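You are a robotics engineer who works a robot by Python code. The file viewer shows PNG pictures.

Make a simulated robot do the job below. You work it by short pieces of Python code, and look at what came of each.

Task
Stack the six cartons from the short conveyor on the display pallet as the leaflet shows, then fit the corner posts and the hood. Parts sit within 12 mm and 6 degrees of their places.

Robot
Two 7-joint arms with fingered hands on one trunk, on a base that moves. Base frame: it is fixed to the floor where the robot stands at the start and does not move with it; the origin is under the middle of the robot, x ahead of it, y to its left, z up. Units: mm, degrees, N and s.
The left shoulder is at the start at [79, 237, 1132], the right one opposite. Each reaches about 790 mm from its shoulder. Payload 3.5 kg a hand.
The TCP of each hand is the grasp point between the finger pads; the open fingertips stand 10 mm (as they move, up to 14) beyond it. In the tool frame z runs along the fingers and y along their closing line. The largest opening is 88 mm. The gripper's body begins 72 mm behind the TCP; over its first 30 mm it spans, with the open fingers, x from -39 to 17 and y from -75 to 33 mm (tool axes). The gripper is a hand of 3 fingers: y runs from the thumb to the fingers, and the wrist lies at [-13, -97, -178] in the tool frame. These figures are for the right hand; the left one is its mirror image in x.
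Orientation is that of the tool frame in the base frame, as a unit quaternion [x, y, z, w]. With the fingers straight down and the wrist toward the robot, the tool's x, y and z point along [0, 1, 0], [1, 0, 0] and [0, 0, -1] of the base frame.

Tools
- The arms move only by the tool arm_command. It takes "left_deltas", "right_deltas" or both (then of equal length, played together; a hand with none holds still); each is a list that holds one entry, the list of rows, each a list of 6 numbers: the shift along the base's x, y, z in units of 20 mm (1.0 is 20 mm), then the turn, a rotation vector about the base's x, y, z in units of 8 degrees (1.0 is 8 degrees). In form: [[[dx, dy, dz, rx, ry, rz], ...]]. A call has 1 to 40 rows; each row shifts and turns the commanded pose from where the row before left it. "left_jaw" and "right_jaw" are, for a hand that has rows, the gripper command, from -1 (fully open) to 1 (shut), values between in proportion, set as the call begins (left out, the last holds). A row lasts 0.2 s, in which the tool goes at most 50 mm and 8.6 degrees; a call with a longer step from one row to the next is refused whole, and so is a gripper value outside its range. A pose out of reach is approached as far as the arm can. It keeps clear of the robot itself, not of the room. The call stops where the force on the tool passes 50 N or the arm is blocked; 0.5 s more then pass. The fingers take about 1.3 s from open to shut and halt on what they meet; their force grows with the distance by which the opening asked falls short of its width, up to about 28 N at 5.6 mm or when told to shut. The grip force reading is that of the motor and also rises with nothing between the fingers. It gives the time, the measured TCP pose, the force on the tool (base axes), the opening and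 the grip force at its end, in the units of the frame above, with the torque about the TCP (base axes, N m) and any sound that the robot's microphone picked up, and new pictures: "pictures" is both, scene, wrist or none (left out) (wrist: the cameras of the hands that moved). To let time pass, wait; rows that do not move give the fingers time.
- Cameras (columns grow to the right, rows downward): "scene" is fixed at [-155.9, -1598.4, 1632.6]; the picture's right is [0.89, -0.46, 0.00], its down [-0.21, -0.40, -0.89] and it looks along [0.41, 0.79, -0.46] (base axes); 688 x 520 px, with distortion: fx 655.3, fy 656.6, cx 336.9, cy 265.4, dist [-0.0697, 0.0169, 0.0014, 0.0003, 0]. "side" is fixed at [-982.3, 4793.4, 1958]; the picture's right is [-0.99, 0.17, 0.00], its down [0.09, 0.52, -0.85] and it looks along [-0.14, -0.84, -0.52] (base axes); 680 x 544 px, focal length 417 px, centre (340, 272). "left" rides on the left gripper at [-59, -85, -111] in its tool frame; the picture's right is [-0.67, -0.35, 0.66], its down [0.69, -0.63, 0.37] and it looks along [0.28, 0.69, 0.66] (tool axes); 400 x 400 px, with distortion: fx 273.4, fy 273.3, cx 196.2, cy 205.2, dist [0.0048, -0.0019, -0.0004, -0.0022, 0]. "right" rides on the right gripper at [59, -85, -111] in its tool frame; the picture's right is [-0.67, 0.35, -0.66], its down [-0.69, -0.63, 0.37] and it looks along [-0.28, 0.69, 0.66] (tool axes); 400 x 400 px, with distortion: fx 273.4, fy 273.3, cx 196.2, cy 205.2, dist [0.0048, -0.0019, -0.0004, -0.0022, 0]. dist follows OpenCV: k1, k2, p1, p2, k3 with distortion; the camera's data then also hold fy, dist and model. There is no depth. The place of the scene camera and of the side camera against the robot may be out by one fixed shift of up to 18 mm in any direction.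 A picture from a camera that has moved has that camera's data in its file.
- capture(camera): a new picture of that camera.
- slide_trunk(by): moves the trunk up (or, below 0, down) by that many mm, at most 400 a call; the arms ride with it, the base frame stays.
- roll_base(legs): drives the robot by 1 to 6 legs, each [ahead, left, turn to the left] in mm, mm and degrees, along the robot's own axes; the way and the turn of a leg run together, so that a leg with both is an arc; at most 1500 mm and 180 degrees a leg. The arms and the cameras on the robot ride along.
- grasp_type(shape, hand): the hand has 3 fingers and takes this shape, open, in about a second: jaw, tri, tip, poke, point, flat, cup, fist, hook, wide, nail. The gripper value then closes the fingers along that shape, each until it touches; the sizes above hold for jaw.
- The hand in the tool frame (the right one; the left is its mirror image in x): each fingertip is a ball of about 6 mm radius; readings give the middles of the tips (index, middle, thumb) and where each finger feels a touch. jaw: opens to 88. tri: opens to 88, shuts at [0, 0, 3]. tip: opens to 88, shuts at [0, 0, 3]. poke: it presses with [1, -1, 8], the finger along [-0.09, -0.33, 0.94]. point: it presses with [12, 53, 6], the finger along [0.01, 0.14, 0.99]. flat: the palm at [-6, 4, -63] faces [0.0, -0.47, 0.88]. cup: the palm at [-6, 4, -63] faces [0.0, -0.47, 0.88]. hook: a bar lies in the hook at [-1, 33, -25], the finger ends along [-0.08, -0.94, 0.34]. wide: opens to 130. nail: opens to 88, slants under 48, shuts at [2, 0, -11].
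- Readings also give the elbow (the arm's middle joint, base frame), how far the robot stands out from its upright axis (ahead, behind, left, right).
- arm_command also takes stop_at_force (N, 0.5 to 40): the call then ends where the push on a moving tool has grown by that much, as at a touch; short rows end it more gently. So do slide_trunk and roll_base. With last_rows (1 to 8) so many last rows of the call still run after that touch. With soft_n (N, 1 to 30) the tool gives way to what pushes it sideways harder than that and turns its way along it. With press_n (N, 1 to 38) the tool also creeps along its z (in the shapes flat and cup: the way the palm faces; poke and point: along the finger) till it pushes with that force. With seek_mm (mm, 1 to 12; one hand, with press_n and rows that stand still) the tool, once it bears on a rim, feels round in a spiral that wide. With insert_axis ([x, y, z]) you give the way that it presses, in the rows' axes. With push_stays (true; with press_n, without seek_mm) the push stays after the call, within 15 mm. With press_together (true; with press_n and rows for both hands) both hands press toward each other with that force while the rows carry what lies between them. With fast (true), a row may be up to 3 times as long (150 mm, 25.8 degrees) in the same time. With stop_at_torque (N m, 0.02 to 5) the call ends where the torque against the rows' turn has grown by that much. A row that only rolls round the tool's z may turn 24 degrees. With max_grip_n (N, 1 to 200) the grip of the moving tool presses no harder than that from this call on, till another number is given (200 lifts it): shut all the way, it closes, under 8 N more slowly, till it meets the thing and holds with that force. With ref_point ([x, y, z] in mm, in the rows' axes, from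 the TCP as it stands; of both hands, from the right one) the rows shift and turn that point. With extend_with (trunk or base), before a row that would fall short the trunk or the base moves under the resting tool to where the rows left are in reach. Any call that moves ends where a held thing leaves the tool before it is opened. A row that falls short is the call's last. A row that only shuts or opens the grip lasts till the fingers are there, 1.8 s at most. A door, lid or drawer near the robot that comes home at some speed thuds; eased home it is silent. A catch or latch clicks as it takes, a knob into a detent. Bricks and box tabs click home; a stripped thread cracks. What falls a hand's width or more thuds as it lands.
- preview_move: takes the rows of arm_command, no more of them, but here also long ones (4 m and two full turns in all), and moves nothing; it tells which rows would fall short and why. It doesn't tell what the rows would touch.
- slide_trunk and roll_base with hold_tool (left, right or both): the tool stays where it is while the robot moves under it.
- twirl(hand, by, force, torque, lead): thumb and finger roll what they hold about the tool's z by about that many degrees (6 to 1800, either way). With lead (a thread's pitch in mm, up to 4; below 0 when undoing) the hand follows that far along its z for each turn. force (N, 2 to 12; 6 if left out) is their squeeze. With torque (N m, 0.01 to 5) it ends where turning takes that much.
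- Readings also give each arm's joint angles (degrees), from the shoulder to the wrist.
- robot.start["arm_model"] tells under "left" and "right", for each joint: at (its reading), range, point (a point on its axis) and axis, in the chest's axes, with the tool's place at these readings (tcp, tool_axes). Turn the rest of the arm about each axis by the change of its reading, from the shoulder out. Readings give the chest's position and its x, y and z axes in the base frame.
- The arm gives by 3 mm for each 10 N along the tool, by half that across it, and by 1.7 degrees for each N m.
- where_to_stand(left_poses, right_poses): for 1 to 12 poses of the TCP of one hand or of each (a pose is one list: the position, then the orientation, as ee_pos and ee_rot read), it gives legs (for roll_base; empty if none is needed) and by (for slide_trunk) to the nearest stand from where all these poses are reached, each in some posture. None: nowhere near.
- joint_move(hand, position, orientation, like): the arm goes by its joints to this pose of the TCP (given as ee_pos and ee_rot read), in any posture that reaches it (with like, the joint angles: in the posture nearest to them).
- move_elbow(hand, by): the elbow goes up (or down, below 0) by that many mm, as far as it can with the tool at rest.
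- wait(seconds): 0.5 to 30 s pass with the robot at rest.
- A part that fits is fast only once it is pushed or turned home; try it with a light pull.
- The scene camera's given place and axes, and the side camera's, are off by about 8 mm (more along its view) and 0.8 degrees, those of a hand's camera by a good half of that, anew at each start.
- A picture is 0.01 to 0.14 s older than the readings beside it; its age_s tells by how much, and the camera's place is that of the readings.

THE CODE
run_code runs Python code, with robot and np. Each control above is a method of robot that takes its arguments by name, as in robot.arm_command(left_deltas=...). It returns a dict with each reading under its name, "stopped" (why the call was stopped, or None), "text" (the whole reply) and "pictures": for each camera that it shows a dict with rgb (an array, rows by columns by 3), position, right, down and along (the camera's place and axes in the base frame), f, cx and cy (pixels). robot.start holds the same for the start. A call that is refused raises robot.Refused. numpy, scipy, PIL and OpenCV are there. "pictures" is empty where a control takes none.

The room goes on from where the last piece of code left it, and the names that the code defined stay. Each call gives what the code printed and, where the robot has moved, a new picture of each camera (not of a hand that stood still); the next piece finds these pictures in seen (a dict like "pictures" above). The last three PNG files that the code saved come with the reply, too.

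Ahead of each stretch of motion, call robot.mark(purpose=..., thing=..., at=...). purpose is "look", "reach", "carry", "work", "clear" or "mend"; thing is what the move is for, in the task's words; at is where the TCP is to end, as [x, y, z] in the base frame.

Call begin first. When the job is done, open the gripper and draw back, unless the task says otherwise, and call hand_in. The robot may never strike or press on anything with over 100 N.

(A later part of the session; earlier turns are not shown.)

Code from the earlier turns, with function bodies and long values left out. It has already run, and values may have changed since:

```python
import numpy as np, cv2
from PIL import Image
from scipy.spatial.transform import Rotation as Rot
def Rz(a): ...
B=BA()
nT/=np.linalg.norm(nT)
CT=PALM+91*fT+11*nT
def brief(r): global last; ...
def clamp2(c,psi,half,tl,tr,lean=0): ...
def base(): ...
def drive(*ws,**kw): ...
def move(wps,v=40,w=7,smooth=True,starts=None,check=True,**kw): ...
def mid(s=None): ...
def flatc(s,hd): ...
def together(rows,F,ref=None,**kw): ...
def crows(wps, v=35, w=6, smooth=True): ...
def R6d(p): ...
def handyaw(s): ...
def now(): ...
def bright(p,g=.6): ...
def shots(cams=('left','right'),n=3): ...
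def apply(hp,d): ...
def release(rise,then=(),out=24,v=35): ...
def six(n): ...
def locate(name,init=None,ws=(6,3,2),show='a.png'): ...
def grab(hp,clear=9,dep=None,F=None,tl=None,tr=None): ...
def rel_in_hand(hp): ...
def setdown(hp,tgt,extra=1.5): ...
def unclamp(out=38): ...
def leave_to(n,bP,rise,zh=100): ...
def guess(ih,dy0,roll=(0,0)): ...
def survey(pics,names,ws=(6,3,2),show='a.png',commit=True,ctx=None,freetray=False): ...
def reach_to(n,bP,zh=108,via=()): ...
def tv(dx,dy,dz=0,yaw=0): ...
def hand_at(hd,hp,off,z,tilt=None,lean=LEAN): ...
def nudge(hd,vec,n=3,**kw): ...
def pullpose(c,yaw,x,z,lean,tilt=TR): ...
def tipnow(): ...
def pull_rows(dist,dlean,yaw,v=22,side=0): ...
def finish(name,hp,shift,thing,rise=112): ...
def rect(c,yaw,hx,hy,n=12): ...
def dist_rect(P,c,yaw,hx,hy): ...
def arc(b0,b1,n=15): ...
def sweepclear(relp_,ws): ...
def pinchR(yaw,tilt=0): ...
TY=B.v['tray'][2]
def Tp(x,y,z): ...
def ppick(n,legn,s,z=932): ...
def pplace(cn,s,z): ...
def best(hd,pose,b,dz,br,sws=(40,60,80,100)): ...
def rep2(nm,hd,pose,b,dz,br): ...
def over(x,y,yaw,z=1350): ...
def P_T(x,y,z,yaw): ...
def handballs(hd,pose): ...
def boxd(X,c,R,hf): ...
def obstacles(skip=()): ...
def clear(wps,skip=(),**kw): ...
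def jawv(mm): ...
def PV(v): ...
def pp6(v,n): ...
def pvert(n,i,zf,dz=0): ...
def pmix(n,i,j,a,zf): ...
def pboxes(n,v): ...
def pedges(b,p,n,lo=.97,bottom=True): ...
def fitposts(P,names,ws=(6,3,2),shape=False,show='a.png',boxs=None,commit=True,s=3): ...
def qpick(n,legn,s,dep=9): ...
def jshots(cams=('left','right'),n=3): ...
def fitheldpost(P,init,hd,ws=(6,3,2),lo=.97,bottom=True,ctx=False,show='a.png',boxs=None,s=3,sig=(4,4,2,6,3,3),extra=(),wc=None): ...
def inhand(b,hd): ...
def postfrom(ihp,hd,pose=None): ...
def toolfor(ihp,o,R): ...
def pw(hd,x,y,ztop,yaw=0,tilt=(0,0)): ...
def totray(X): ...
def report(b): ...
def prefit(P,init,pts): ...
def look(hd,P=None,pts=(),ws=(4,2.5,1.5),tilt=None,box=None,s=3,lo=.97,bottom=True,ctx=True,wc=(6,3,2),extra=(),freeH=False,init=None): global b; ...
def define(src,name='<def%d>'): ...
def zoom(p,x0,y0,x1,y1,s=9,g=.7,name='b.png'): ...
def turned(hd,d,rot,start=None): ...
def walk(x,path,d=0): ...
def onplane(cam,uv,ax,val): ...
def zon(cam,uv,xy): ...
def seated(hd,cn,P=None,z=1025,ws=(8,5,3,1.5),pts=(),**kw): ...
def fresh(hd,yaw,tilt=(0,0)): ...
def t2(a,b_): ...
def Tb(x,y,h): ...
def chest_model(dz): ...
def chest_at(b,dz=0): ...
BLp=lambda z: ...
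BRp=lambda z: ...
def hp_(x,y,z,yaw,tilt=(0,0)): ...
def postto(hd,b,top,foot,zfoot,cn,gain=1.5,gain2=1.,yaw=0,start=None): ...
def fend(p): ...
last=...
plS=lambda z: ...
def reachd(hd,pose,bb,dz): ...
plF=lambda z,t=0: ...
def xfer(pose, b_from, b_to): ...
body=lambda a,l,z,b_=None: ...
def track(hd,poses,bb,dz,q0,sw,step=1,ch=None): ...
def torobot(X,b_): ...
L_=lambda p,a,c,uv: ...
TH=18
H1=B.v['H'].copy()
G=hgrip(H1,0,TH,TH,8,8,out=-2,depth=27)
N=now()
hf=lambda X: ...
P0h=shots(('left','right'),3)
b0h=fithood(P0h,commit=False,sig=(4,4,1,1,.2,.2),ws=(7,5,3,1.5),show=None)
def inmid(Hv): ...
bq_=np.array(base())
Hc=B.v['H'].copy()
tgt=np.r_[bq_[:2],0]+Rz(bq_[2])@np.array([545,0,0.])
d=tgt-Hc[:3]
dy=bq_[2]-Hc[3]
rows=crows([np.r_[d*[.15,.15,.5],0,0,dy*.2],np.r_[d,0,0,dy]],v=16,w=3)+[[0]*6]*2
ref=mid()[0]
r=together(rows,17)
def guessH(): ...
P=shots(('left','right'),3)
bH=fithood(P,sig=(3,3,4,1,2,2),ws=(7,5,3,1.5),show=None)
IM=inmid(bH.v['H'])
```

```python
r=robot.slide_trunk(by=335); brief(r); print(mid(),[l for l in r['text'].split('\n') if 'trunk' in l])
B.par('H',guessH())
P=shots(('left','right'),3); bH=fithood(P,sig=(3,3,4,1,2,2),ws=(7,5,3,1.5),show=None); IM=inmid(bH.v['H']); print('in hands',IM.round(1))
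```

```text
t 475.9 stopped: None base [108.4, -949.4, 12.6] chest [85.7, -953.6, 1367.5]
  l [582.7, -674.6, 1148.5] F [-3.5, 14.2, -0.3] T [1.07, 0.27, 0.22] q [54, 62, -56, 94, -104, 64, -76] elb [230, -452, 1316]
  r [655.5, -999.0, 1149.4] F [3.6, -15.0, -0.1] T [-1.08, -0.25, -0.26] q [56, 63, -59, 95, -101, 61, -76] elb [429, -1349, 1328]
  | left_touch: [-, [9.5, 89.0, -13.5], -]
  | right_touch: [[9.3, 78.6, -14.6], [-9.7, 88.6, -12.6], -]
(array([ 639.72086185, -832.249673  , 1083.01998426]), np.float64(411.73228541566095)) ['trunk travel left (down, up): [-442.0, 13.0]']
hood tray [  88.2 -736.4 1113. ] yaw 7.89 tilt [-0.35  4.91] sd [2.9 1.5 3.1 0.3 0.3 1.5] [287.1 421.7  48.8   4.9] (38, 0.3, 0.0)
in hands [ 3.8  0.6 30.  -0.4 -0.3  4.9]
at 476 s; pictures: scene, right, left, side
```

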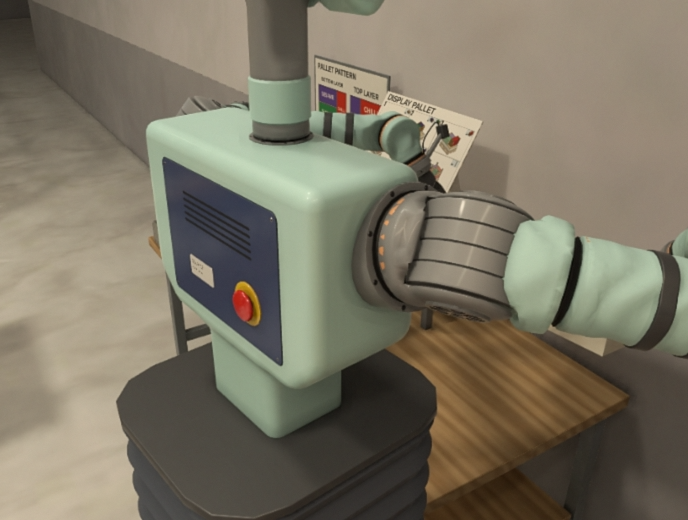

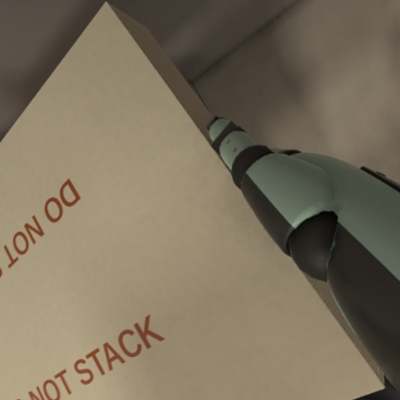

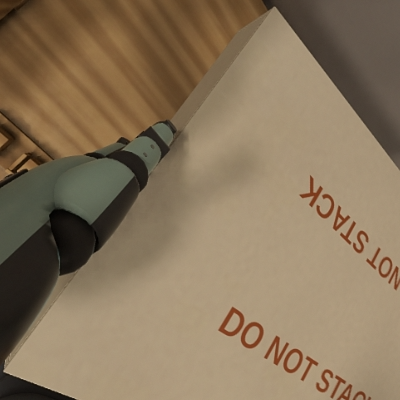

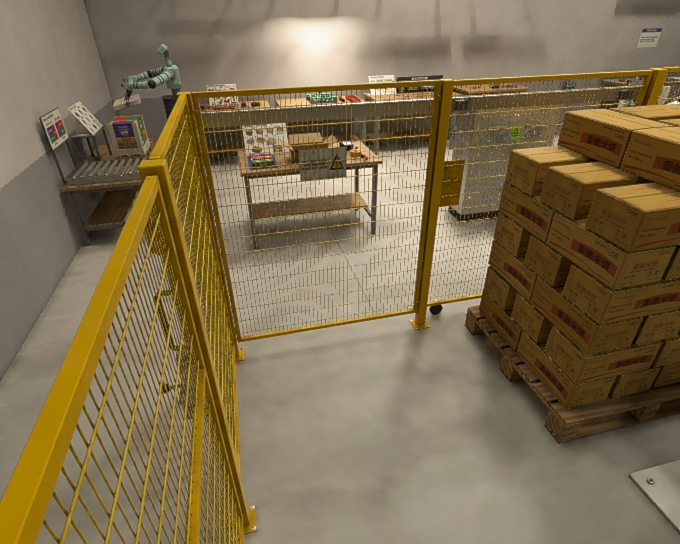

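```python
bH=fithood(P,sig=(6,6,8,2,3,15),ws=(7,5,3,1.5),pts=[(0,(1,1,0),(275.5,6.5)),(0,(-1,1,0),(4,370)),(1,(1,-1,0),(107,1.5))]); IM=inmid(bH.v['H']); print('in hands',IM.round(1),[bH.v[p['own']].round(1) for p in P])
def gaps(Hv,N=None,T=None):
    N=N or now(); o,R=Hv[:3],R6d(Hv); D=B.v['hD']
    for h,sg in (('left',1),('right',-1)):
        t=np.array(last[h+'_fingertips']) if T is None else T[h]
        X=[R.T@(N[h][0]+N[h][1]@q-o) for q in t[:2]]
        print(h,[x.round(1).tolist() for x in X],'gap',[round(sg*x[1]-(D[1]/2-x[2]*D[3]/D[2])-6,1) for x in X],'n',(R.T@N[h][1]@nT).round(3),flatc(last,h)[:2])
gaps(bH.v['H'])
```

```text
hood tray [  87.1 -736.7 1110. ] yaw 7.89 tilt [-0.28  8.68] sd [2.4 1.6 1.9 0.2 0.2 1. ] [287.1 421.7  48.8   4.9] (79, 0.14, 0.01)
in hands [ 2.7  0.4 27.  -0.4 -0.3  8.7] [array([-0.7, -0.8, -1.1,  0. ,  0. , -0.2]), array([ 1.2, -0.8, -0.1,  0. , -0.1,  0.2])]
left [[8.0, 215.8, -20.2], [-3.7, 216.9, -37.7]] gap [np.float64(-3.0), np.float64(-3.8)] n [-0.041 -0.995  0.088] [[-10.0, 87.5, 1.0], [8.2, 97.9, -1.1]]
right [[9.3, -214.7, -21.7], [-3.2, -215.6, -38.2]] gap [np.float64(-4.3), np.float64(-5.0)] n [-0.05   0.994  0.094] [[8.4, 88.1, 2.7], [-10.2, 97.1, 0.9]]
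at 476 s; pictures: a.png
```

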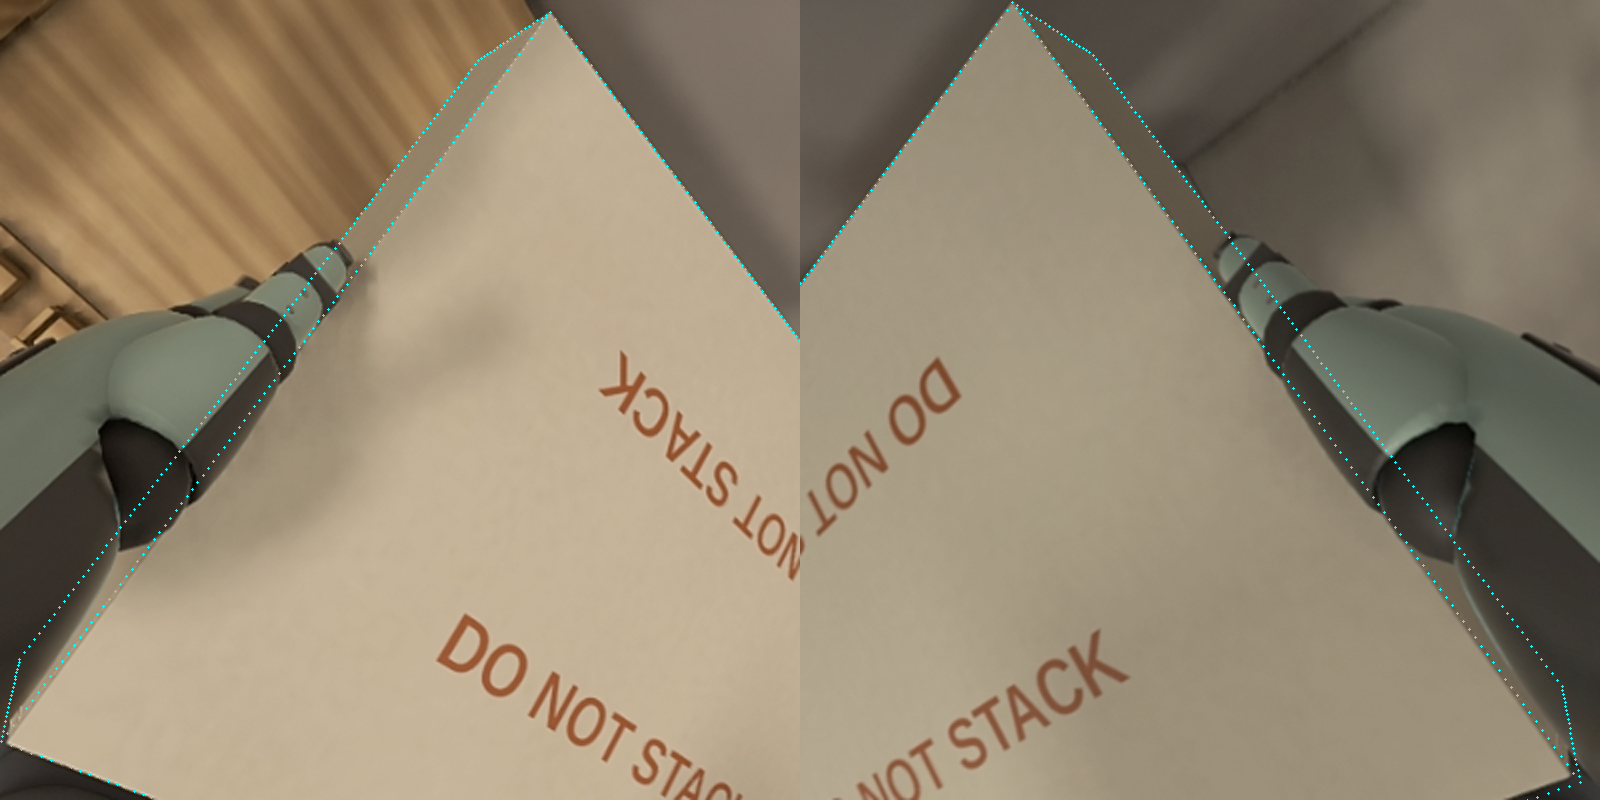

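```python
define('''
def adjust(d=(0,0,0),rot=(0,0,0),toe=0,n=5,F=20,pre=0,post=2,ref=None):
    # d, rot: hood shift and turn in base axes about ref; toe: each hand turns about its own pads
    N=now(); Hv=B.v['H']; R=R6d(Hv); ref=mid()[0] if ref is None else np.array(ref); Q=Rot.from_rotvec(np.radians(rot)).as_matrix(); W={}
    for h,sg in (('left',1),('right',-1)):
        p,Rh=N[h]; c=p+Rh@np.array(last[h+'_fingertips'])[:2].mean(0)
        T=Rot.from_rotvec(R@np.array([17.5,0,-11.7])/21*np.radians(toe)*sg).as_matrix()
        p=c+T@(p-c); Rh=T@Rh; W[h]=(ref+np.array(d)+Q@(p-ref),Q@Rh)
    s=np.cumsum(np.sin(np.linspace(0,np.pi,n+2)[1:-1])**.7); s/=s[-1]
    rows={h+'_deltas':[[[0]*6]*pre+rows_of(N[h],[interp(N[h],W[h],t) for t in s])+[[0]*6]*post] for h in W}
    t=robot.preview_move(**rows)['text']
    if 'every row is in reach' not in t: raise RuntimeError(t)
    r=robot.arm_command(**rows,press_n=F,press_together=True); brief(r); print('  mid',mid()[0].round(1),round(mid()[1],1))
    R1=Q@R; y=np.degrees(np.arctan2(R1[1,0],R1[0,0])); B.par('H',np.r_[ref+np.array(d)+Q@(Hv[:3]-ref),y,np.degrees(rv(Rz(-y)@R1))[:2]])
    return r
def seehood(show='a.png',ws=(12,8,5,3,1.5),pts=()):
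    global IM,bH
    P=shots(('left','right'),3); bH=fithood(P,sig=(6,6,8,2,3,15),ws=ws,show=show,pts=pts); IM=inmid(bH.v['H']); print('in hands',IM.round(1),[bH.v[p['own']].round(1).tolist() for p in P]); gaps(bH.v['H']); return P
''')
y=B.v['H'][3]
r=adjust(d=(0,0,14),rot=Rz(y)@np.array([0.3,-9.5,0]),toe=3.5,n=6,F=20)
P=seehood()
```

```text
t 478.1 stopped: None base [108.4, -949.4, 12.6] chest [85.4, -953.7, 1367.4]
  l [571.2, -681.0, 1158.5] F [-3.6, 18.7, -0.8] T [1.22, 0.28, 0.54] q [53, 65, -56, 104, -114, 58, -69] elb [214, -442, 1324]
  r [641.9, -997.6, 1155.7] F [4.0, -18.2, -1.1] T [-1.21, -0.26, -0.52] q [54, 66, -59, 103, -110, 54, -70] elb [418, -1363, 1329]
  | left_touch: [-, [8.9, 90.3, -14.9], -]
  | right_touch: [[8.8, 80.3, -16.5], [-10.2, 89.2, -14.0], -]
  | left joints allow a turn about the tool's z of: [260.0, -360.0]
  | right joints allow a turn about the tool's z of: [360.0, -260.0]
  mid [ 638.5 -831.9 1097.9] 408.8
hood tray [  81.1 -737.9 1126.1] yaw 7.79 tilt [-0.06 -1.67] sd [4.6 1.8 4.3 0.3 0.3 2.4] [287.1 421.7  48.8   4.9] (62, 0.08, 0.0)
in hands [-2.3 -0.5 28.3 -0.4 -0.1 -1.7] [[-0.8, -1.4, -0.8, -0.1, -0.1, 0.0], [1.6, -0.6, 0.0, 0.0, -0.1, 0.0]]
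left [[8.3, 217.7, -18.3], [-4.5, 217.1, -37.8]] gap [np.float64(-1.0), np.float64(-3.6)] n [-0.065 -0.997  0.03 ] [[-10.2, 86.2, -2.0], [9.7, 98.5, -1.1]]
right [[10.5, -213.5, -23.9], [-2.9, -215.1, -41.0]] gap [np.float64(-5.8), np.float64(-5.9)] n [-0.079  0.996  0.041] [[9.1, 88.1, 1.0], [-10.4, 97.6, -0.2]]
at 478 s; pictures: scene, right, left, side, a.png
```

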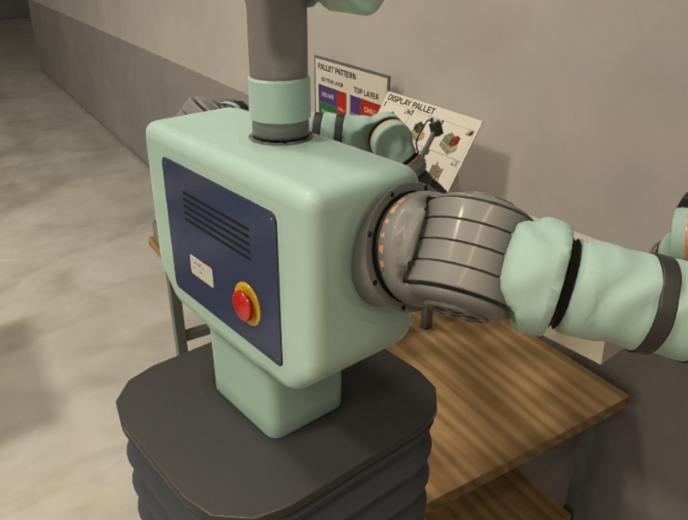

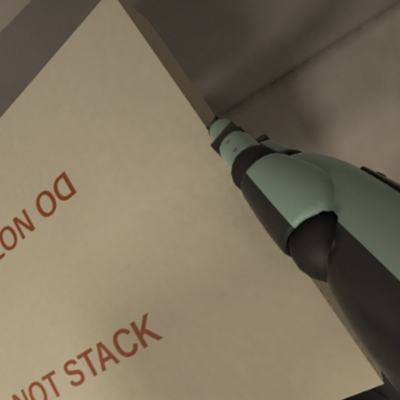

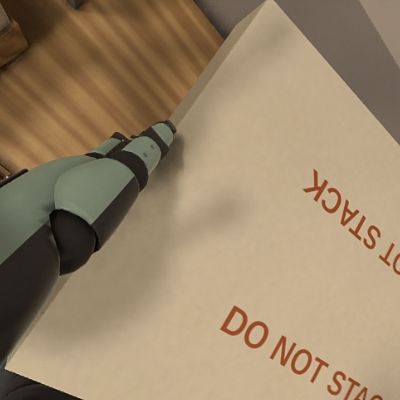

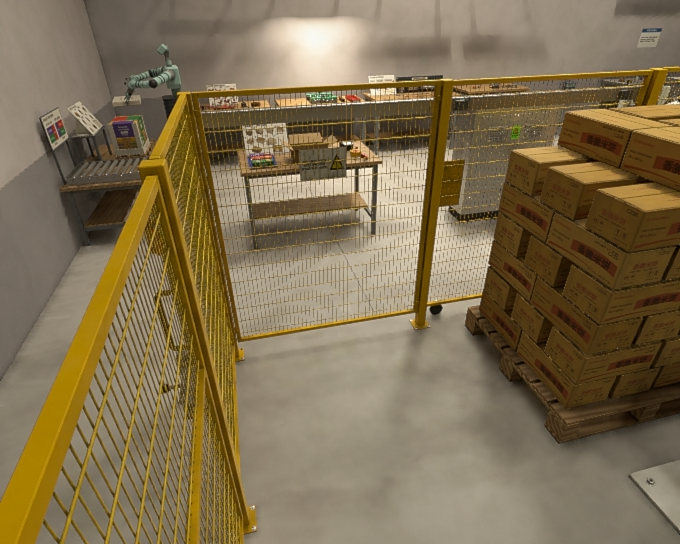

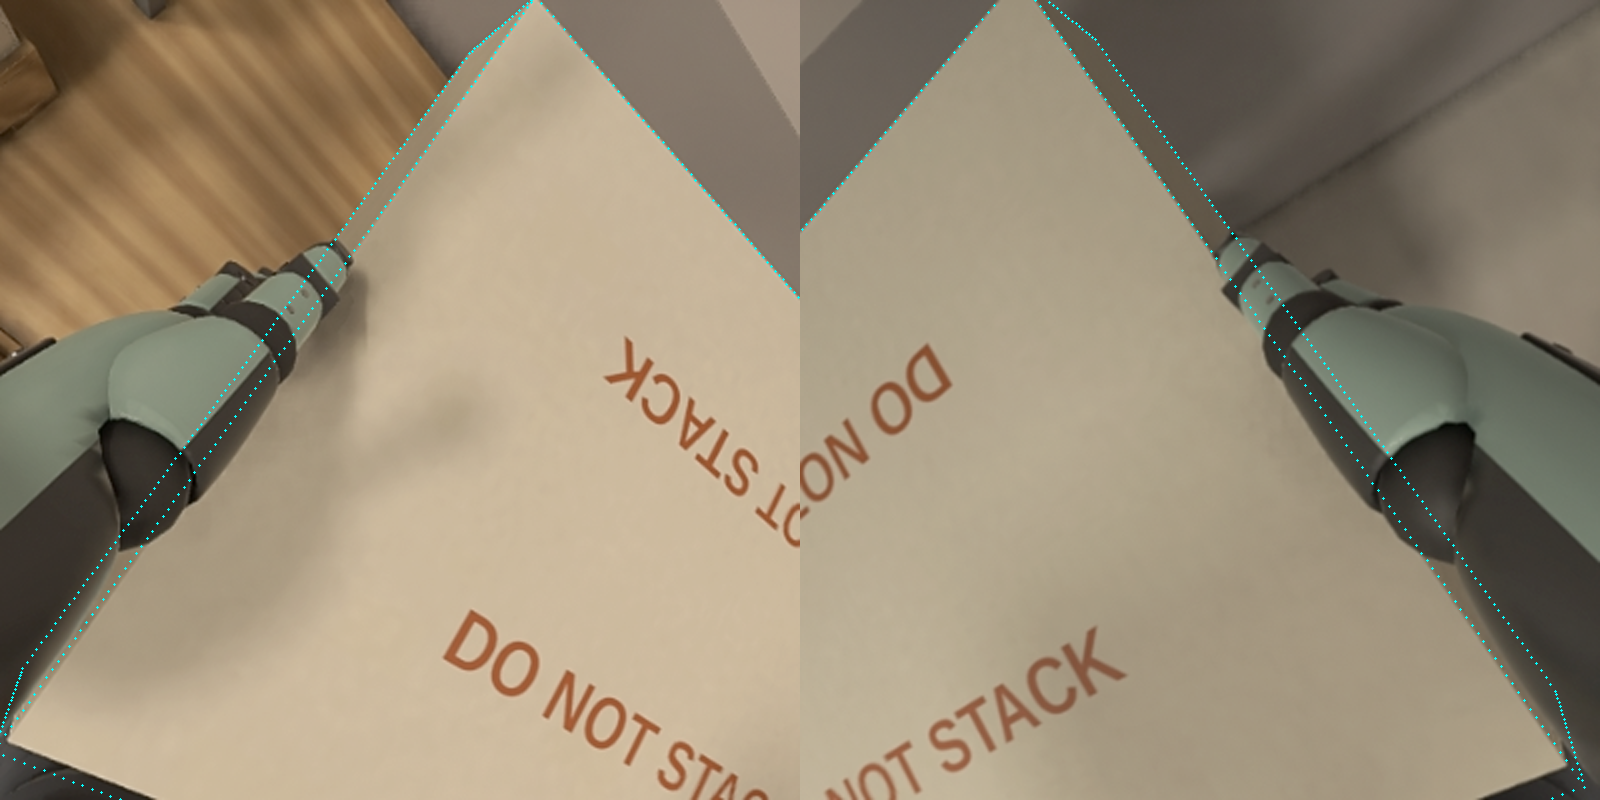

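```python
bH=fithood(P,sig=(6,6,8,2,3,15),ws=(3,2,1.5),pts=[(0,(-1,1,0),(4,370.5)),(1,(-1,-1,0),(383.5,383))],show=None); IM=inmid(bH.v['H']); print('in hands',IM.round(1)); gaps(bH.v['H'])
Image.fromarray(np.hstack([zoom(P[0],70,100,200,200,s=6,name=None),zoom(P[1],190,100,320,200,s=6,name=None)])).save('b.png')
print([l for l in last['text'].split('\n') if 'finger' in l or 'grip' in l or 'open' in l])
```

```text
hood tray [  88.5 -737.1 1124.9] yaw 7.95 tilt [0.07 0.88] sd [3.  1.6 1.6 0.2 0.2 1.4] [287.1 421.7  48.8   4.9] (74, 0.1, 0.0)
in hands [ 5.1 -0.8 27.  -0.2  0.1  0.9]
left [[2.2, 217.8, -17.2], [-9.7, 217.2, -37.3]] gap [np.float64(-0.8), np.float64(-3.4)] n [-0.069 -0.997  0.03 ] [[-10.2, 86.2, -2.0], [9.7, 98.5, -1.1]]
right [[3.5, -213.4, -21.8], [-9.1, -215.0, -39.5]] gap [np.float64(-5.7), np.float64(-5.8)] n [-0.078  0.996  0.035] [[9.1, 88.1, 1.0], [-10.4, 97.6, -0.2]]
['left_opening: 80.4', 'left_grip_force: 0.1', 'left_fingertips: [[-10.2, 81.0, -24.1], [9.7, 91.4, -17.6], [-33.1, 47.9, -38.8]]', 'right_opening: 80.6', 'right_grip_force: 0.1', 'right_fingertips: [[9.1, 81.2, -20.6], [-10.4, 90.2, -17.2], [34.0, 47.1, -38.8]]']
at 478 s; pictures: b.png
```

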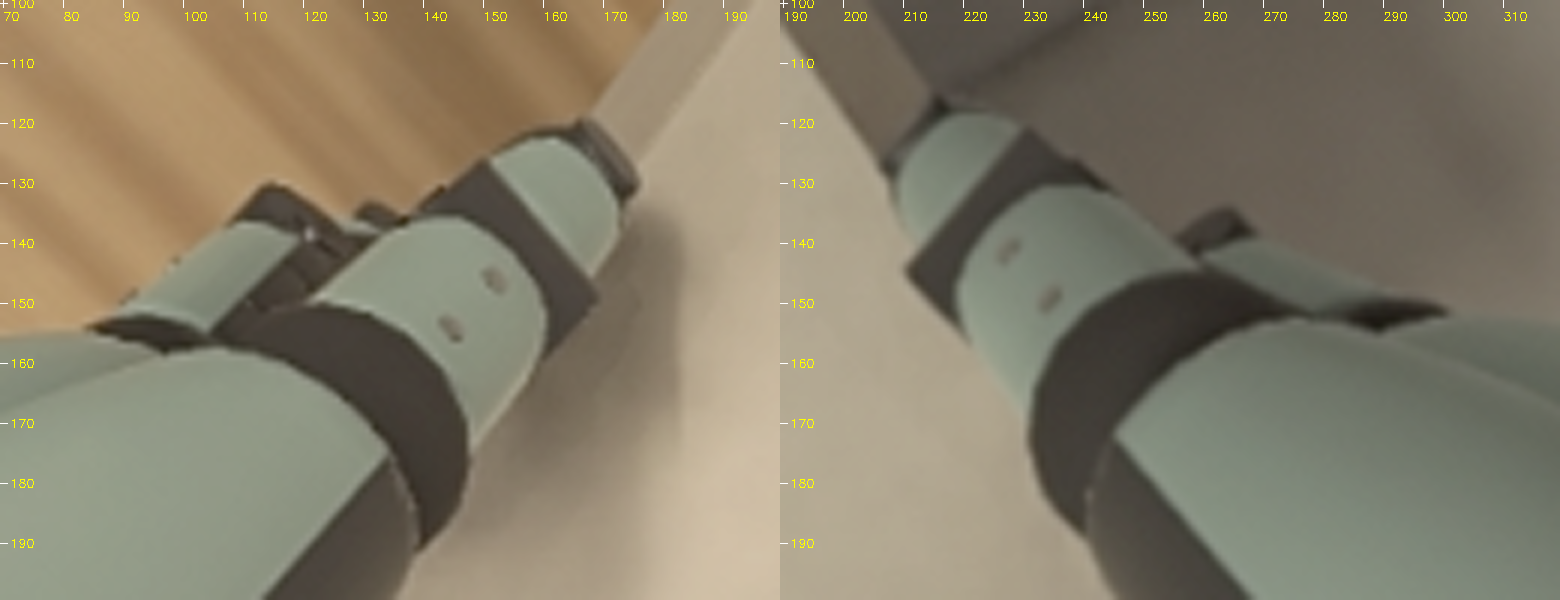

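```python
bq_=np.array(base()); Hc=B.v['H'].copy(); rel_=Rz(-bq_[2])@(Hc[:3]-np.r_[bq_[:2],0]); hd_=TY-(Hc[3]-bq_[2])
bst=np.r_[(Tp(0,0,0)-Rz(hd_)@rel_)[:2],hd_]; print(rel_,totray(np.r_[bst[:2],0]),hd_-TY)
print([totray(np.r_[q[:2],0]).round()[:2].tolist() for q in arc(bq_,bst,6)])
r=drive(bst); print(mid())
B.par('H',guessH())
P=shots(('left','right'),3); S=shots(('scene',),4)[0]
Image.fromarray(np.hstack([bright(p,.8)['rgb'] for p in P]).astype(np.uint8)).resize((1600,800),Image.BICUBIC).save('b.png')
zoom(S,190,90,430,260,s=6,name='c.png')
```

```text
[ 548.07853016   -1.68161177 1124.90073551] [-548.08110754    0.05094579    0.        ] 0.17046825308733204
[[-454.0, -813.0], [-482.0, -651.0], [-505.0, -489.0], [-524.0, -327.0], [-538.0, -163.0], [-548.0, 0.0]]
t 503.1 stopped: None base [-36.2, -150.2, 3.8] chest [-65.6, -152.1, 1367.4]
  l [456.1, 43.7, 1160.1] F [-0.9, 21.2, -0.1] T [1.32, 0.08, 0.59] q [53, 65, -56, 104, -113, 58, -69] elb [142, 333, 1322]
  r [478.7, -280.6, 1155.9] F [2.1, -19.9, -0.6] T [-1.4, -0.03, -0.58] q [54, 66, -59, 103, -110, 55, -69] elb [202, -608, 1333]
  | left_touch: [[-8.3, 79.8, -16.9], [9.6, 88.0, -14.7], -]
  | right_touch: [[10.1, 80.6, -15.8], [-9.1, 88.0, -13.6], -]
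(array([ 500.01274688, -116.00353082, 1098.9770491 ]), np.float64(410.1992189675424))
at 504 s; pictures: scene, right, left, side, b.png, c.png
```

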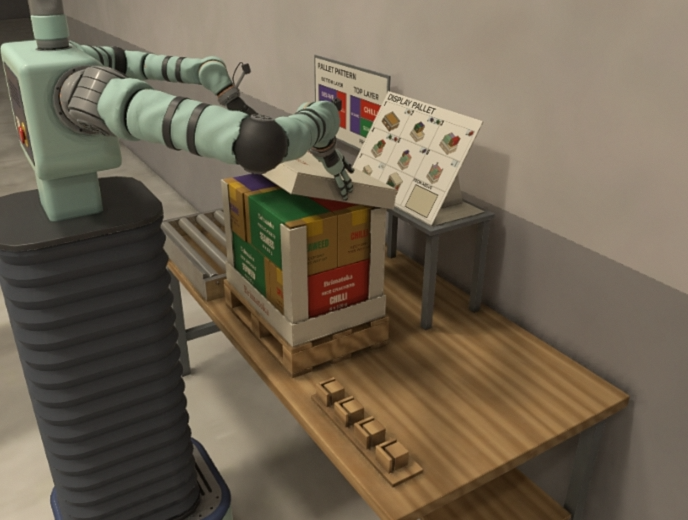

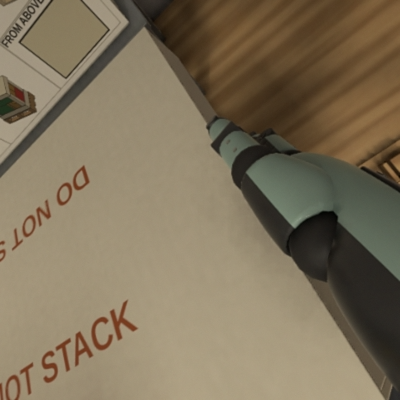

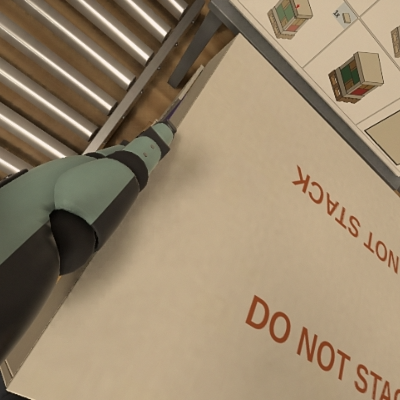

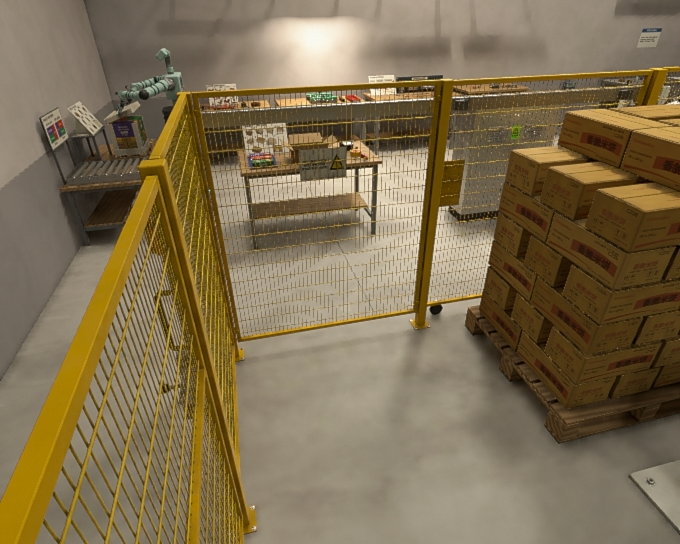

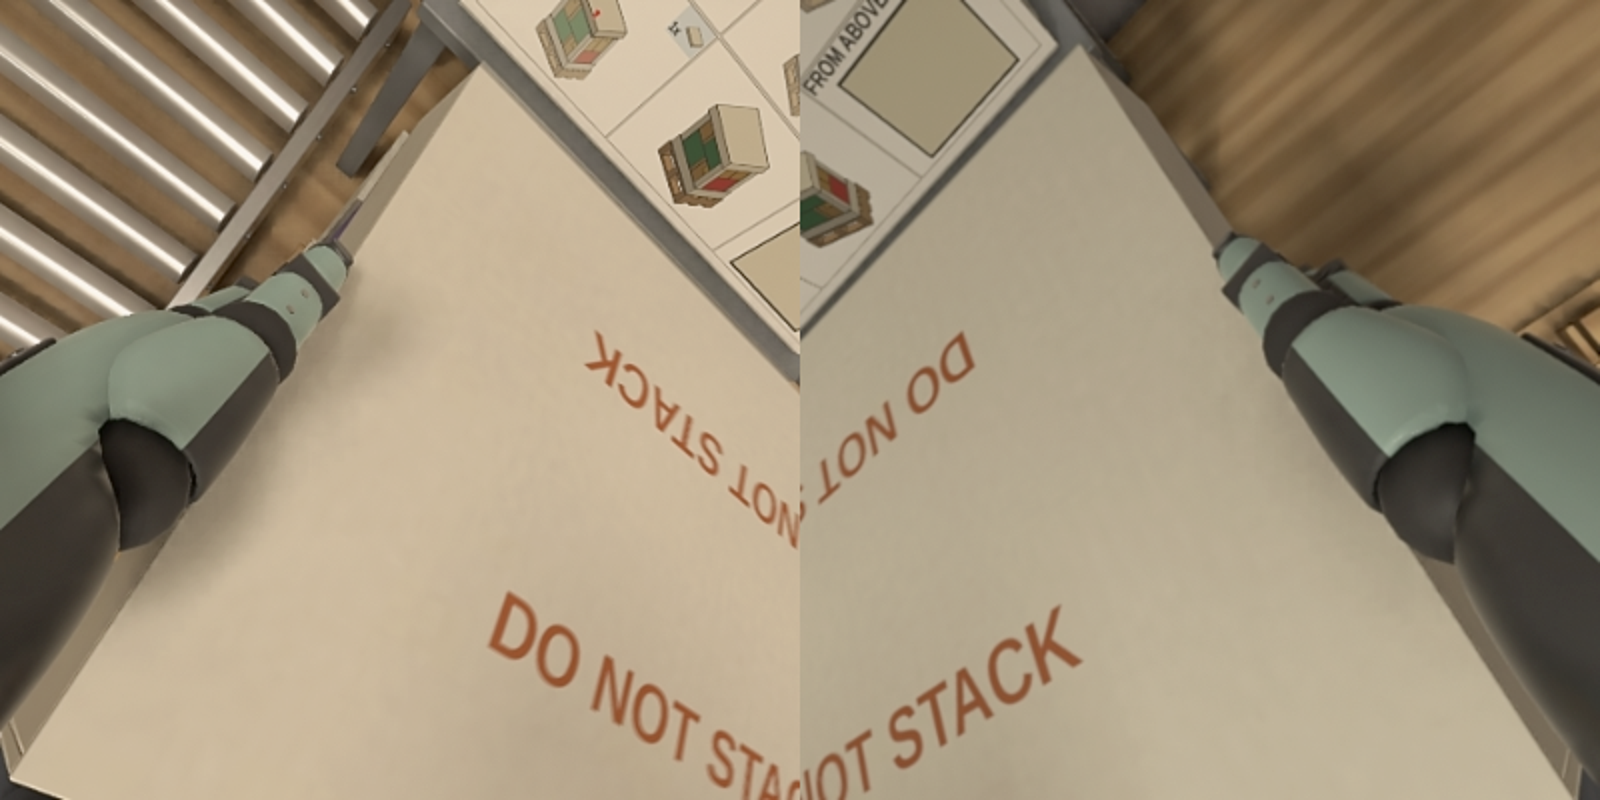

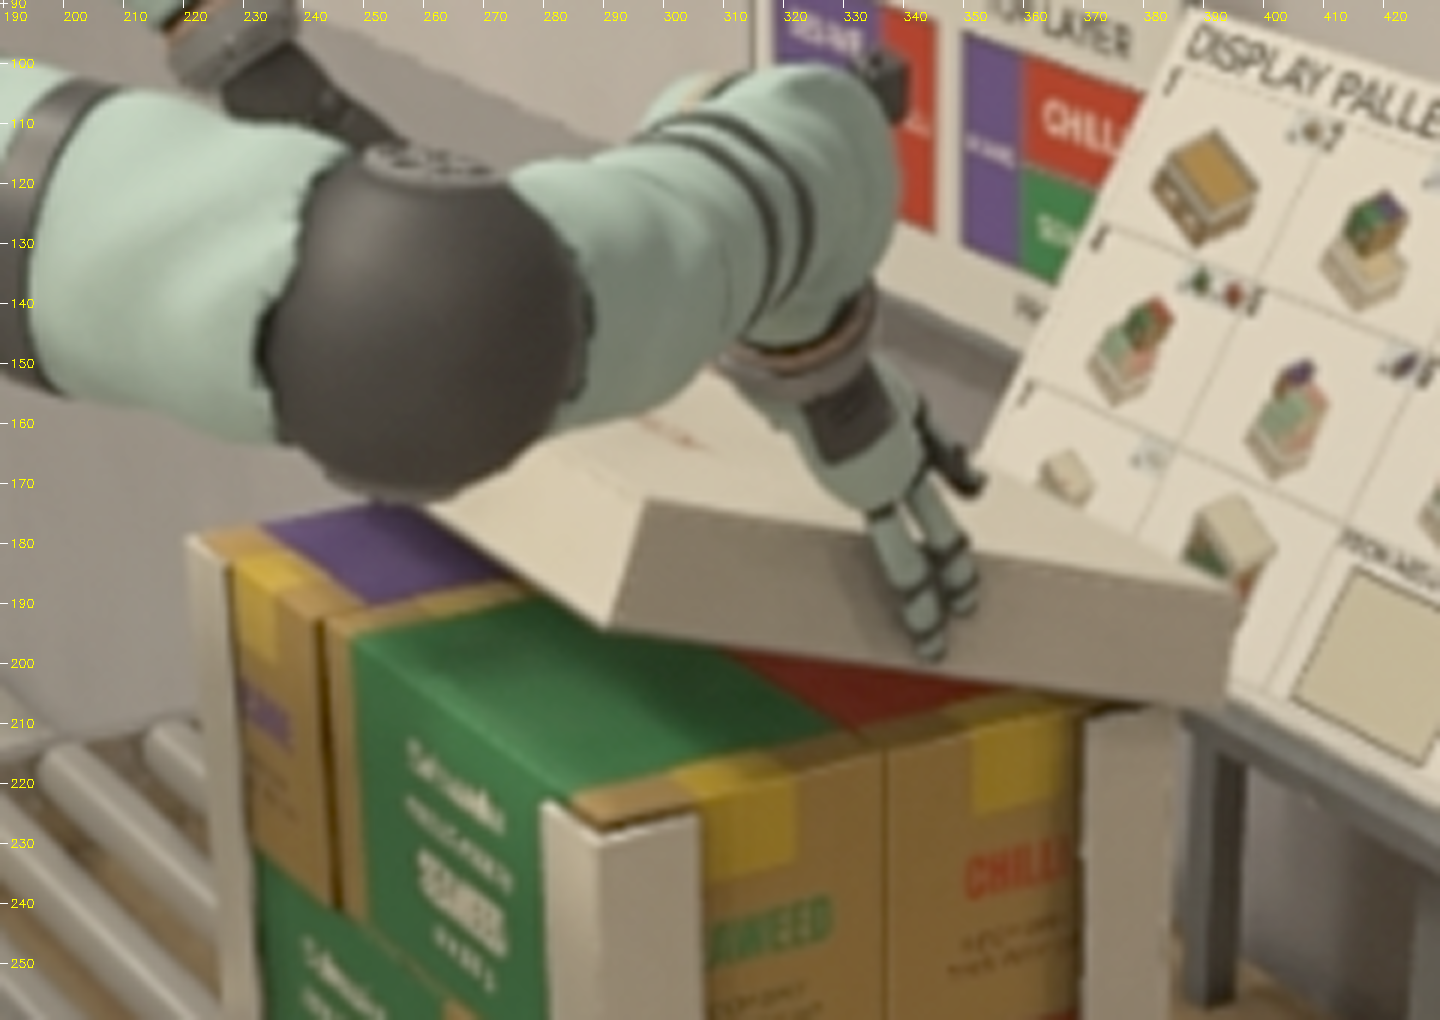

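```python
Image.fromarray(np.hstack([zoom(P[0],165,15,265,135,s=7,name=None),zoom(P[1],120,5,220,125,s=7,name=None)])).save('b.png')
Image.fromarray(np.hstack([zoom(P[0],0,330,70,400,s=10,name=None),zoom(P[1],330,330,400,400,s=10,name=None)])).save('c.png')
B.v['H'][5]=20
bH=fithood(P+[S],sig=(15,15,15,3,3,15),ws=(3,2,1.5),pts=[(0,(1,1,0),(239.5,32)),(0,(-1,1,0),(6,390)),(1,(1,-1,0),(144.5,25.5)),(2,(-1,-1,0),(297.3,172.3)),(2,(-1,-1,1),(290.5,194.2)),(2,(1,-1,0),(395.5,188.5)),(2,(1,-1,1),(393.5,208.3))])
IM=inmid(bH.v['H']); print('in hands',IM.round(1),[bH.v[p['own']].round(1).tolist() for p in P]); gaps(bH.v['H'])
print([totray(hv_('H',sx,sy,1)(bH.v)).round(1) for sx in (-1,1) for sy in (1,-1)])
```

```text
hood tray [  15.5  -14.6 1122.5] yaw -0.56 tilt [ 0.02 18.34] sd [1.1 1.5 0.9 0.2 0.2 0.2] [287.1 421.7  48.8   4.9] (81, 0.2, 0.0)
in hands [14.3 -1.9 23.5 -0.1  0.  18.3] [[-2.2, -1.4, -1.9, -0.0, -0.0, -0.2], [1.1, -1.3, -1.3, -0.0, -0.0, 0.3]]
left [[-1.4, 216.2, -15.7], [-8.7, 217.4, -35.4]] gap [np.float64(-2.2), np.float64(-3.0)] n [-0.078 -0.997  0.   ] [[-10.1, 88.0, 1.3], [9.0, 96.7, 0.7]]
right [[0.7, -212.7, -19.7], [-6.6, -213.8, -39.5]] gap [np.float64(-6.1), np.float64(-7.0)] n [-0.078  0.997  0.007] [[10.0, 88.3, 1.1], [-9.3, 96.9, 0.5]]
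[array([-138.6,  202.7, 1123. ]), array([-142.9, -228.8, 1122.8]), array([ 143.1,  199.9, 1029.6]), array([ 138.9, -231.5, 1029.4])]
at 504 s; pictures: b.png, c.png, a.png
```

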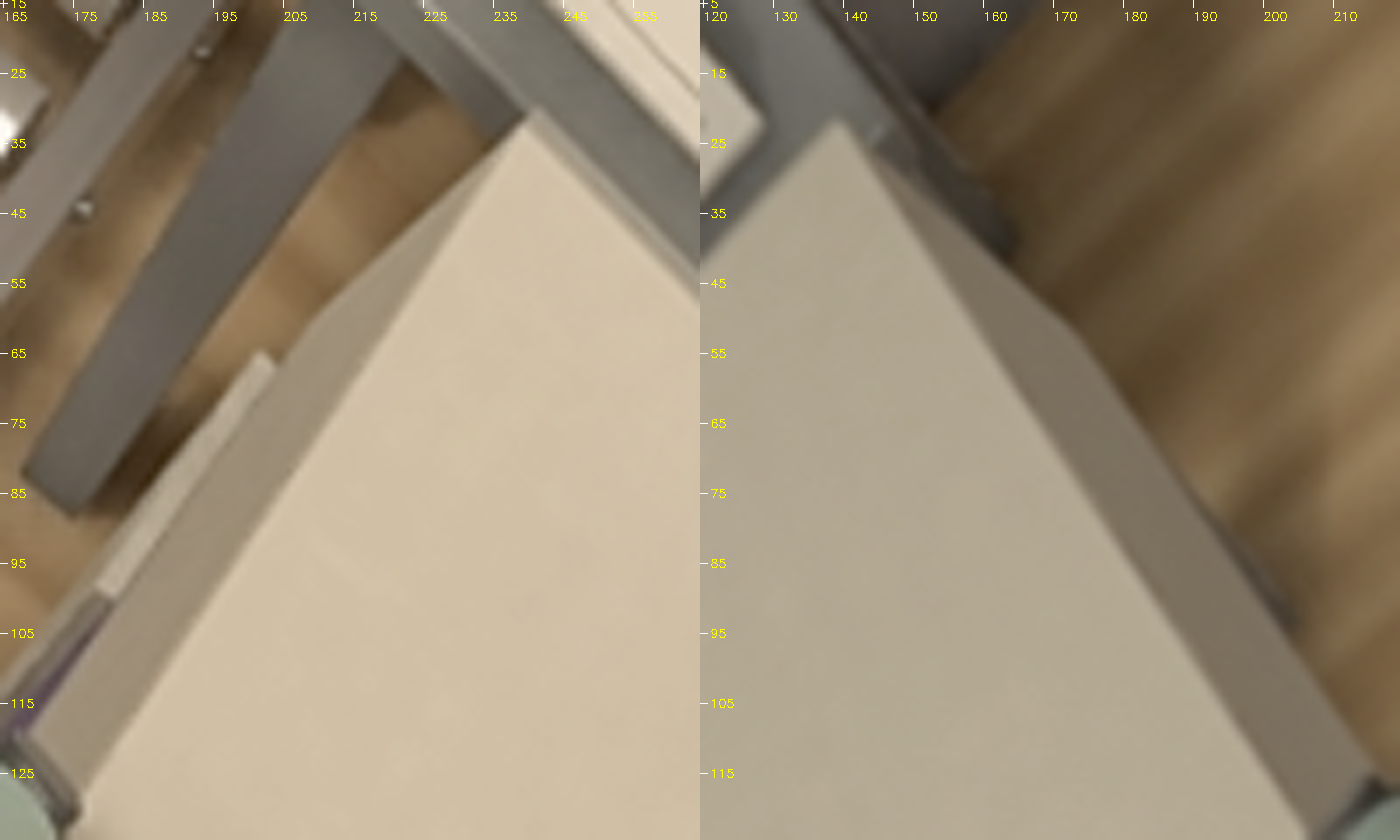

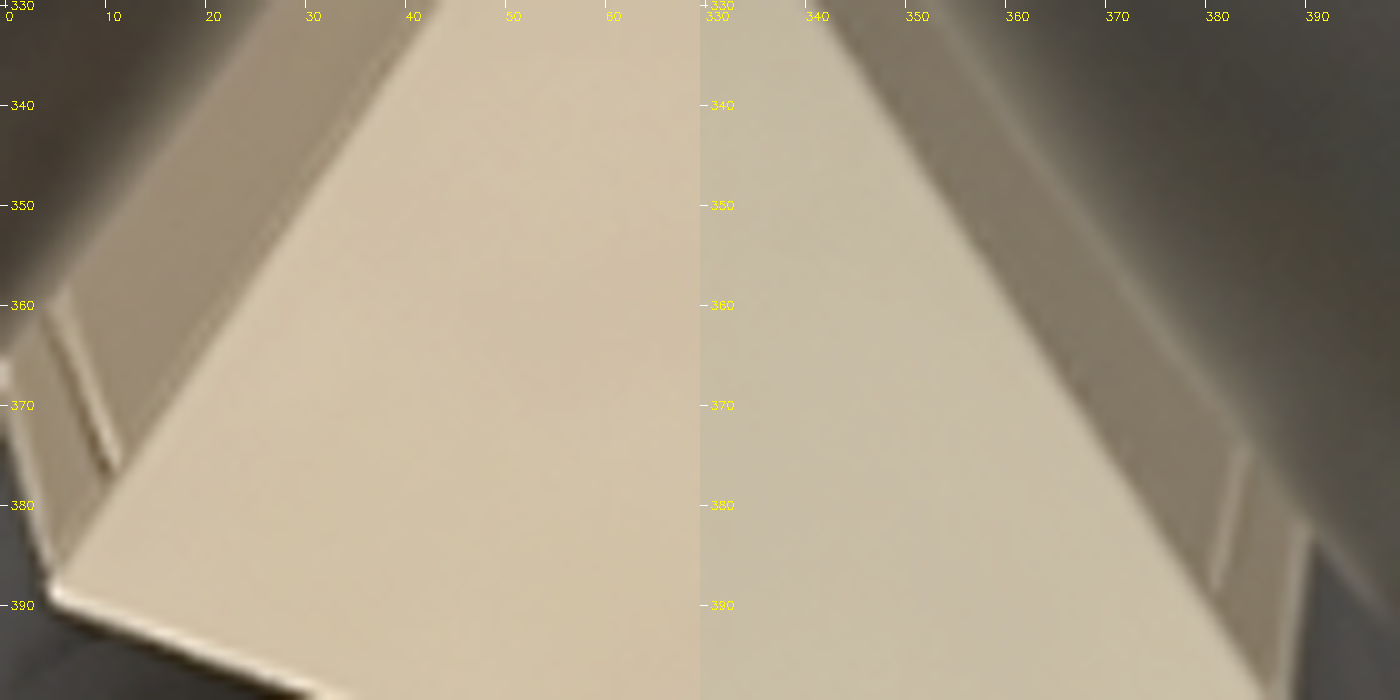

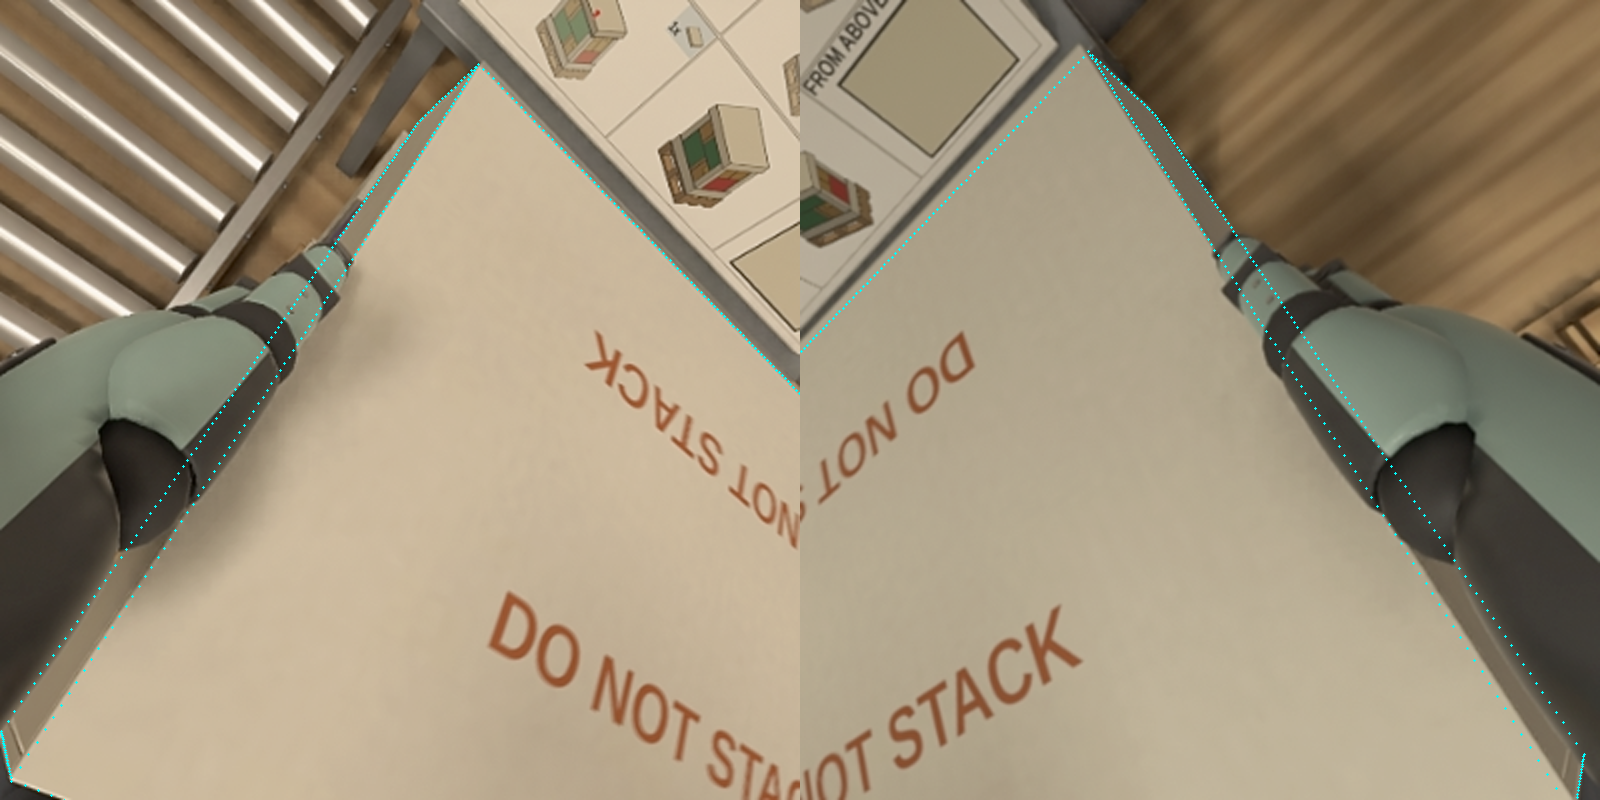

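```python
bH=fithood(P+[S],sig=(15,15,15,3,3,15),ws=(2,1.5),pts=[(0,(1,1,0),(240,31)),(0,(-1,1,0),(4.3,389.7)),(0,(1,1,1),(209.5,60)),(1,(1,-1,0),(139,21.5)),(1,(1,-1,1),(174,52.5)),(1,(-1,-1,1),(391,382)),(2,(-1,-1,0),(297.3,172.3)),(2,(-1,-1,1),(290.5,194.2)),(2,(1,-1,0),(395.5,188.5)),(2,(1,-1,1),(393.5,208.3))],show=None)
IM=inmid(bH.v['H']); print('in hands',IM.round(1),[bH.v[p['own']].round(1).tolist() for p in P]); gaps(bH.v['H'])
cL=bH.cam(P[0]); cS=bH.cam(S)
print('BL post top corner',onplane(cL,(201.7,64.3),2,1025),'leg end',onplane(cL,(178,98.3),2,1025))
print('FR post (scene)',[onplane(cS,uv,2,1024) for uv in [(289.3,229.3),(279.7,223.2),(305.7,225.5)]],'FL',onplane(cS,(220.7,179.2),2,1024))
print('FR post x-plane',onplane(cS,(289.3,229.3),1,-204))
N=now()
for a in (-12,-17):
    Q=Rot.from_rotvec(Rz(TY)@np.radians([0,a,0])).as_matrix(); m=mid()[0]
    for dz_ in (-35,-95):
        for h in N: track(h,[(m+Rz(TY)@[-6,14,dz_]+Q@(N[h][0]-m),Q@N[h][1])],last[h+'_joint angles'],swnow(h))
```

```text
hood tray [  15.2  -15.  1122.4] yaw -0.66 tilt [-0.23 18.14] sd [1.  1.3 0.8 0.2 0.2 0.2] [287.1 421.7  48.8   4.9] (100, 0.18, 0.0)
in hands [14.  -2.4 23.4 -0.2 -0.2 18.1] [[-2.3, -2.0, -1.0, 0.2, -0.2, -0.1], [4.3, -2.5, 1.9, 0.3, 0.1, 0.3]]
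left [[-1.8, 216.8, -14.7], [-9.0, 218.0, -34.4]] gap [np.float64(-1.6), np.float64(-2.3)] n [-0.075 -0.997 -0.003] [[-10.1, 88.0, 1.3], [9.0, 96.7, 0.7]]
right [[1.4, -212.2, -20.3], [-6.0, -213.2, -40.1]] gap [np.float64(-6.7), np.float64(-7.7)] n [-0.081  0.997  0.011] [[10.0, 88.3, 1.1], [-9.3, 96.9, 0.5]]
BL post top corner [ 137.8  202.3 1025. ] leg end [  92.5  202.4 1025. ]
FR post (scene) [array([-132.9, -197.9, 1024. ]), array([-135.6, -154.9, 1024. ]), array([ -90. , -198.8, 1024. ])] FL [-134.6  203.8 1024. ]
FR post x-plane [-136.  -204.  1027.1]
   0 [40, 66, -53, 110, -129, 44, -61] 34  elb [-358, 482, 1287] wr [-154, 286, 1240] clr 178
   0 [45, 65, -60, 109, -133, 40, -53] 31  elb [-354, -484, 1295] wr [-159, -282, 1233] clr 170
   0 [36, 61, -57, 103, -132, 37, -62] 32  elb [-360, 470, 1257] wr [-154, 286, 1180] clr 123
   0 [41, 60, -63, 103, -136, 34, -53] 27  elb [-355, -472, 1263] wr [-159, -282, 1173] clr 116
   0 [37, 66, -53, 112, -137, 40, -56] 26  elb [-369, 485, 1279] wr [-169, 286, 1227] clr 167
   0 [42, 65, -60, 111, -142, 36, -47] 21  elb [-363, -487, 1287] wr [-173, -282, 1219] clr 159
   0 [34, 61, -57, 105, -141, 32, -55] 23  elb [-370, 473, 1250] wr [-169, 286, 1167] clr 113
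   0 [38, 60, -64, 104, -148, 29, -44] 16  elb [-363, -474, 1256] wr [-173, -282, 1159] clr 106
at 504 s; pictures: none, as the robot has not moved
```

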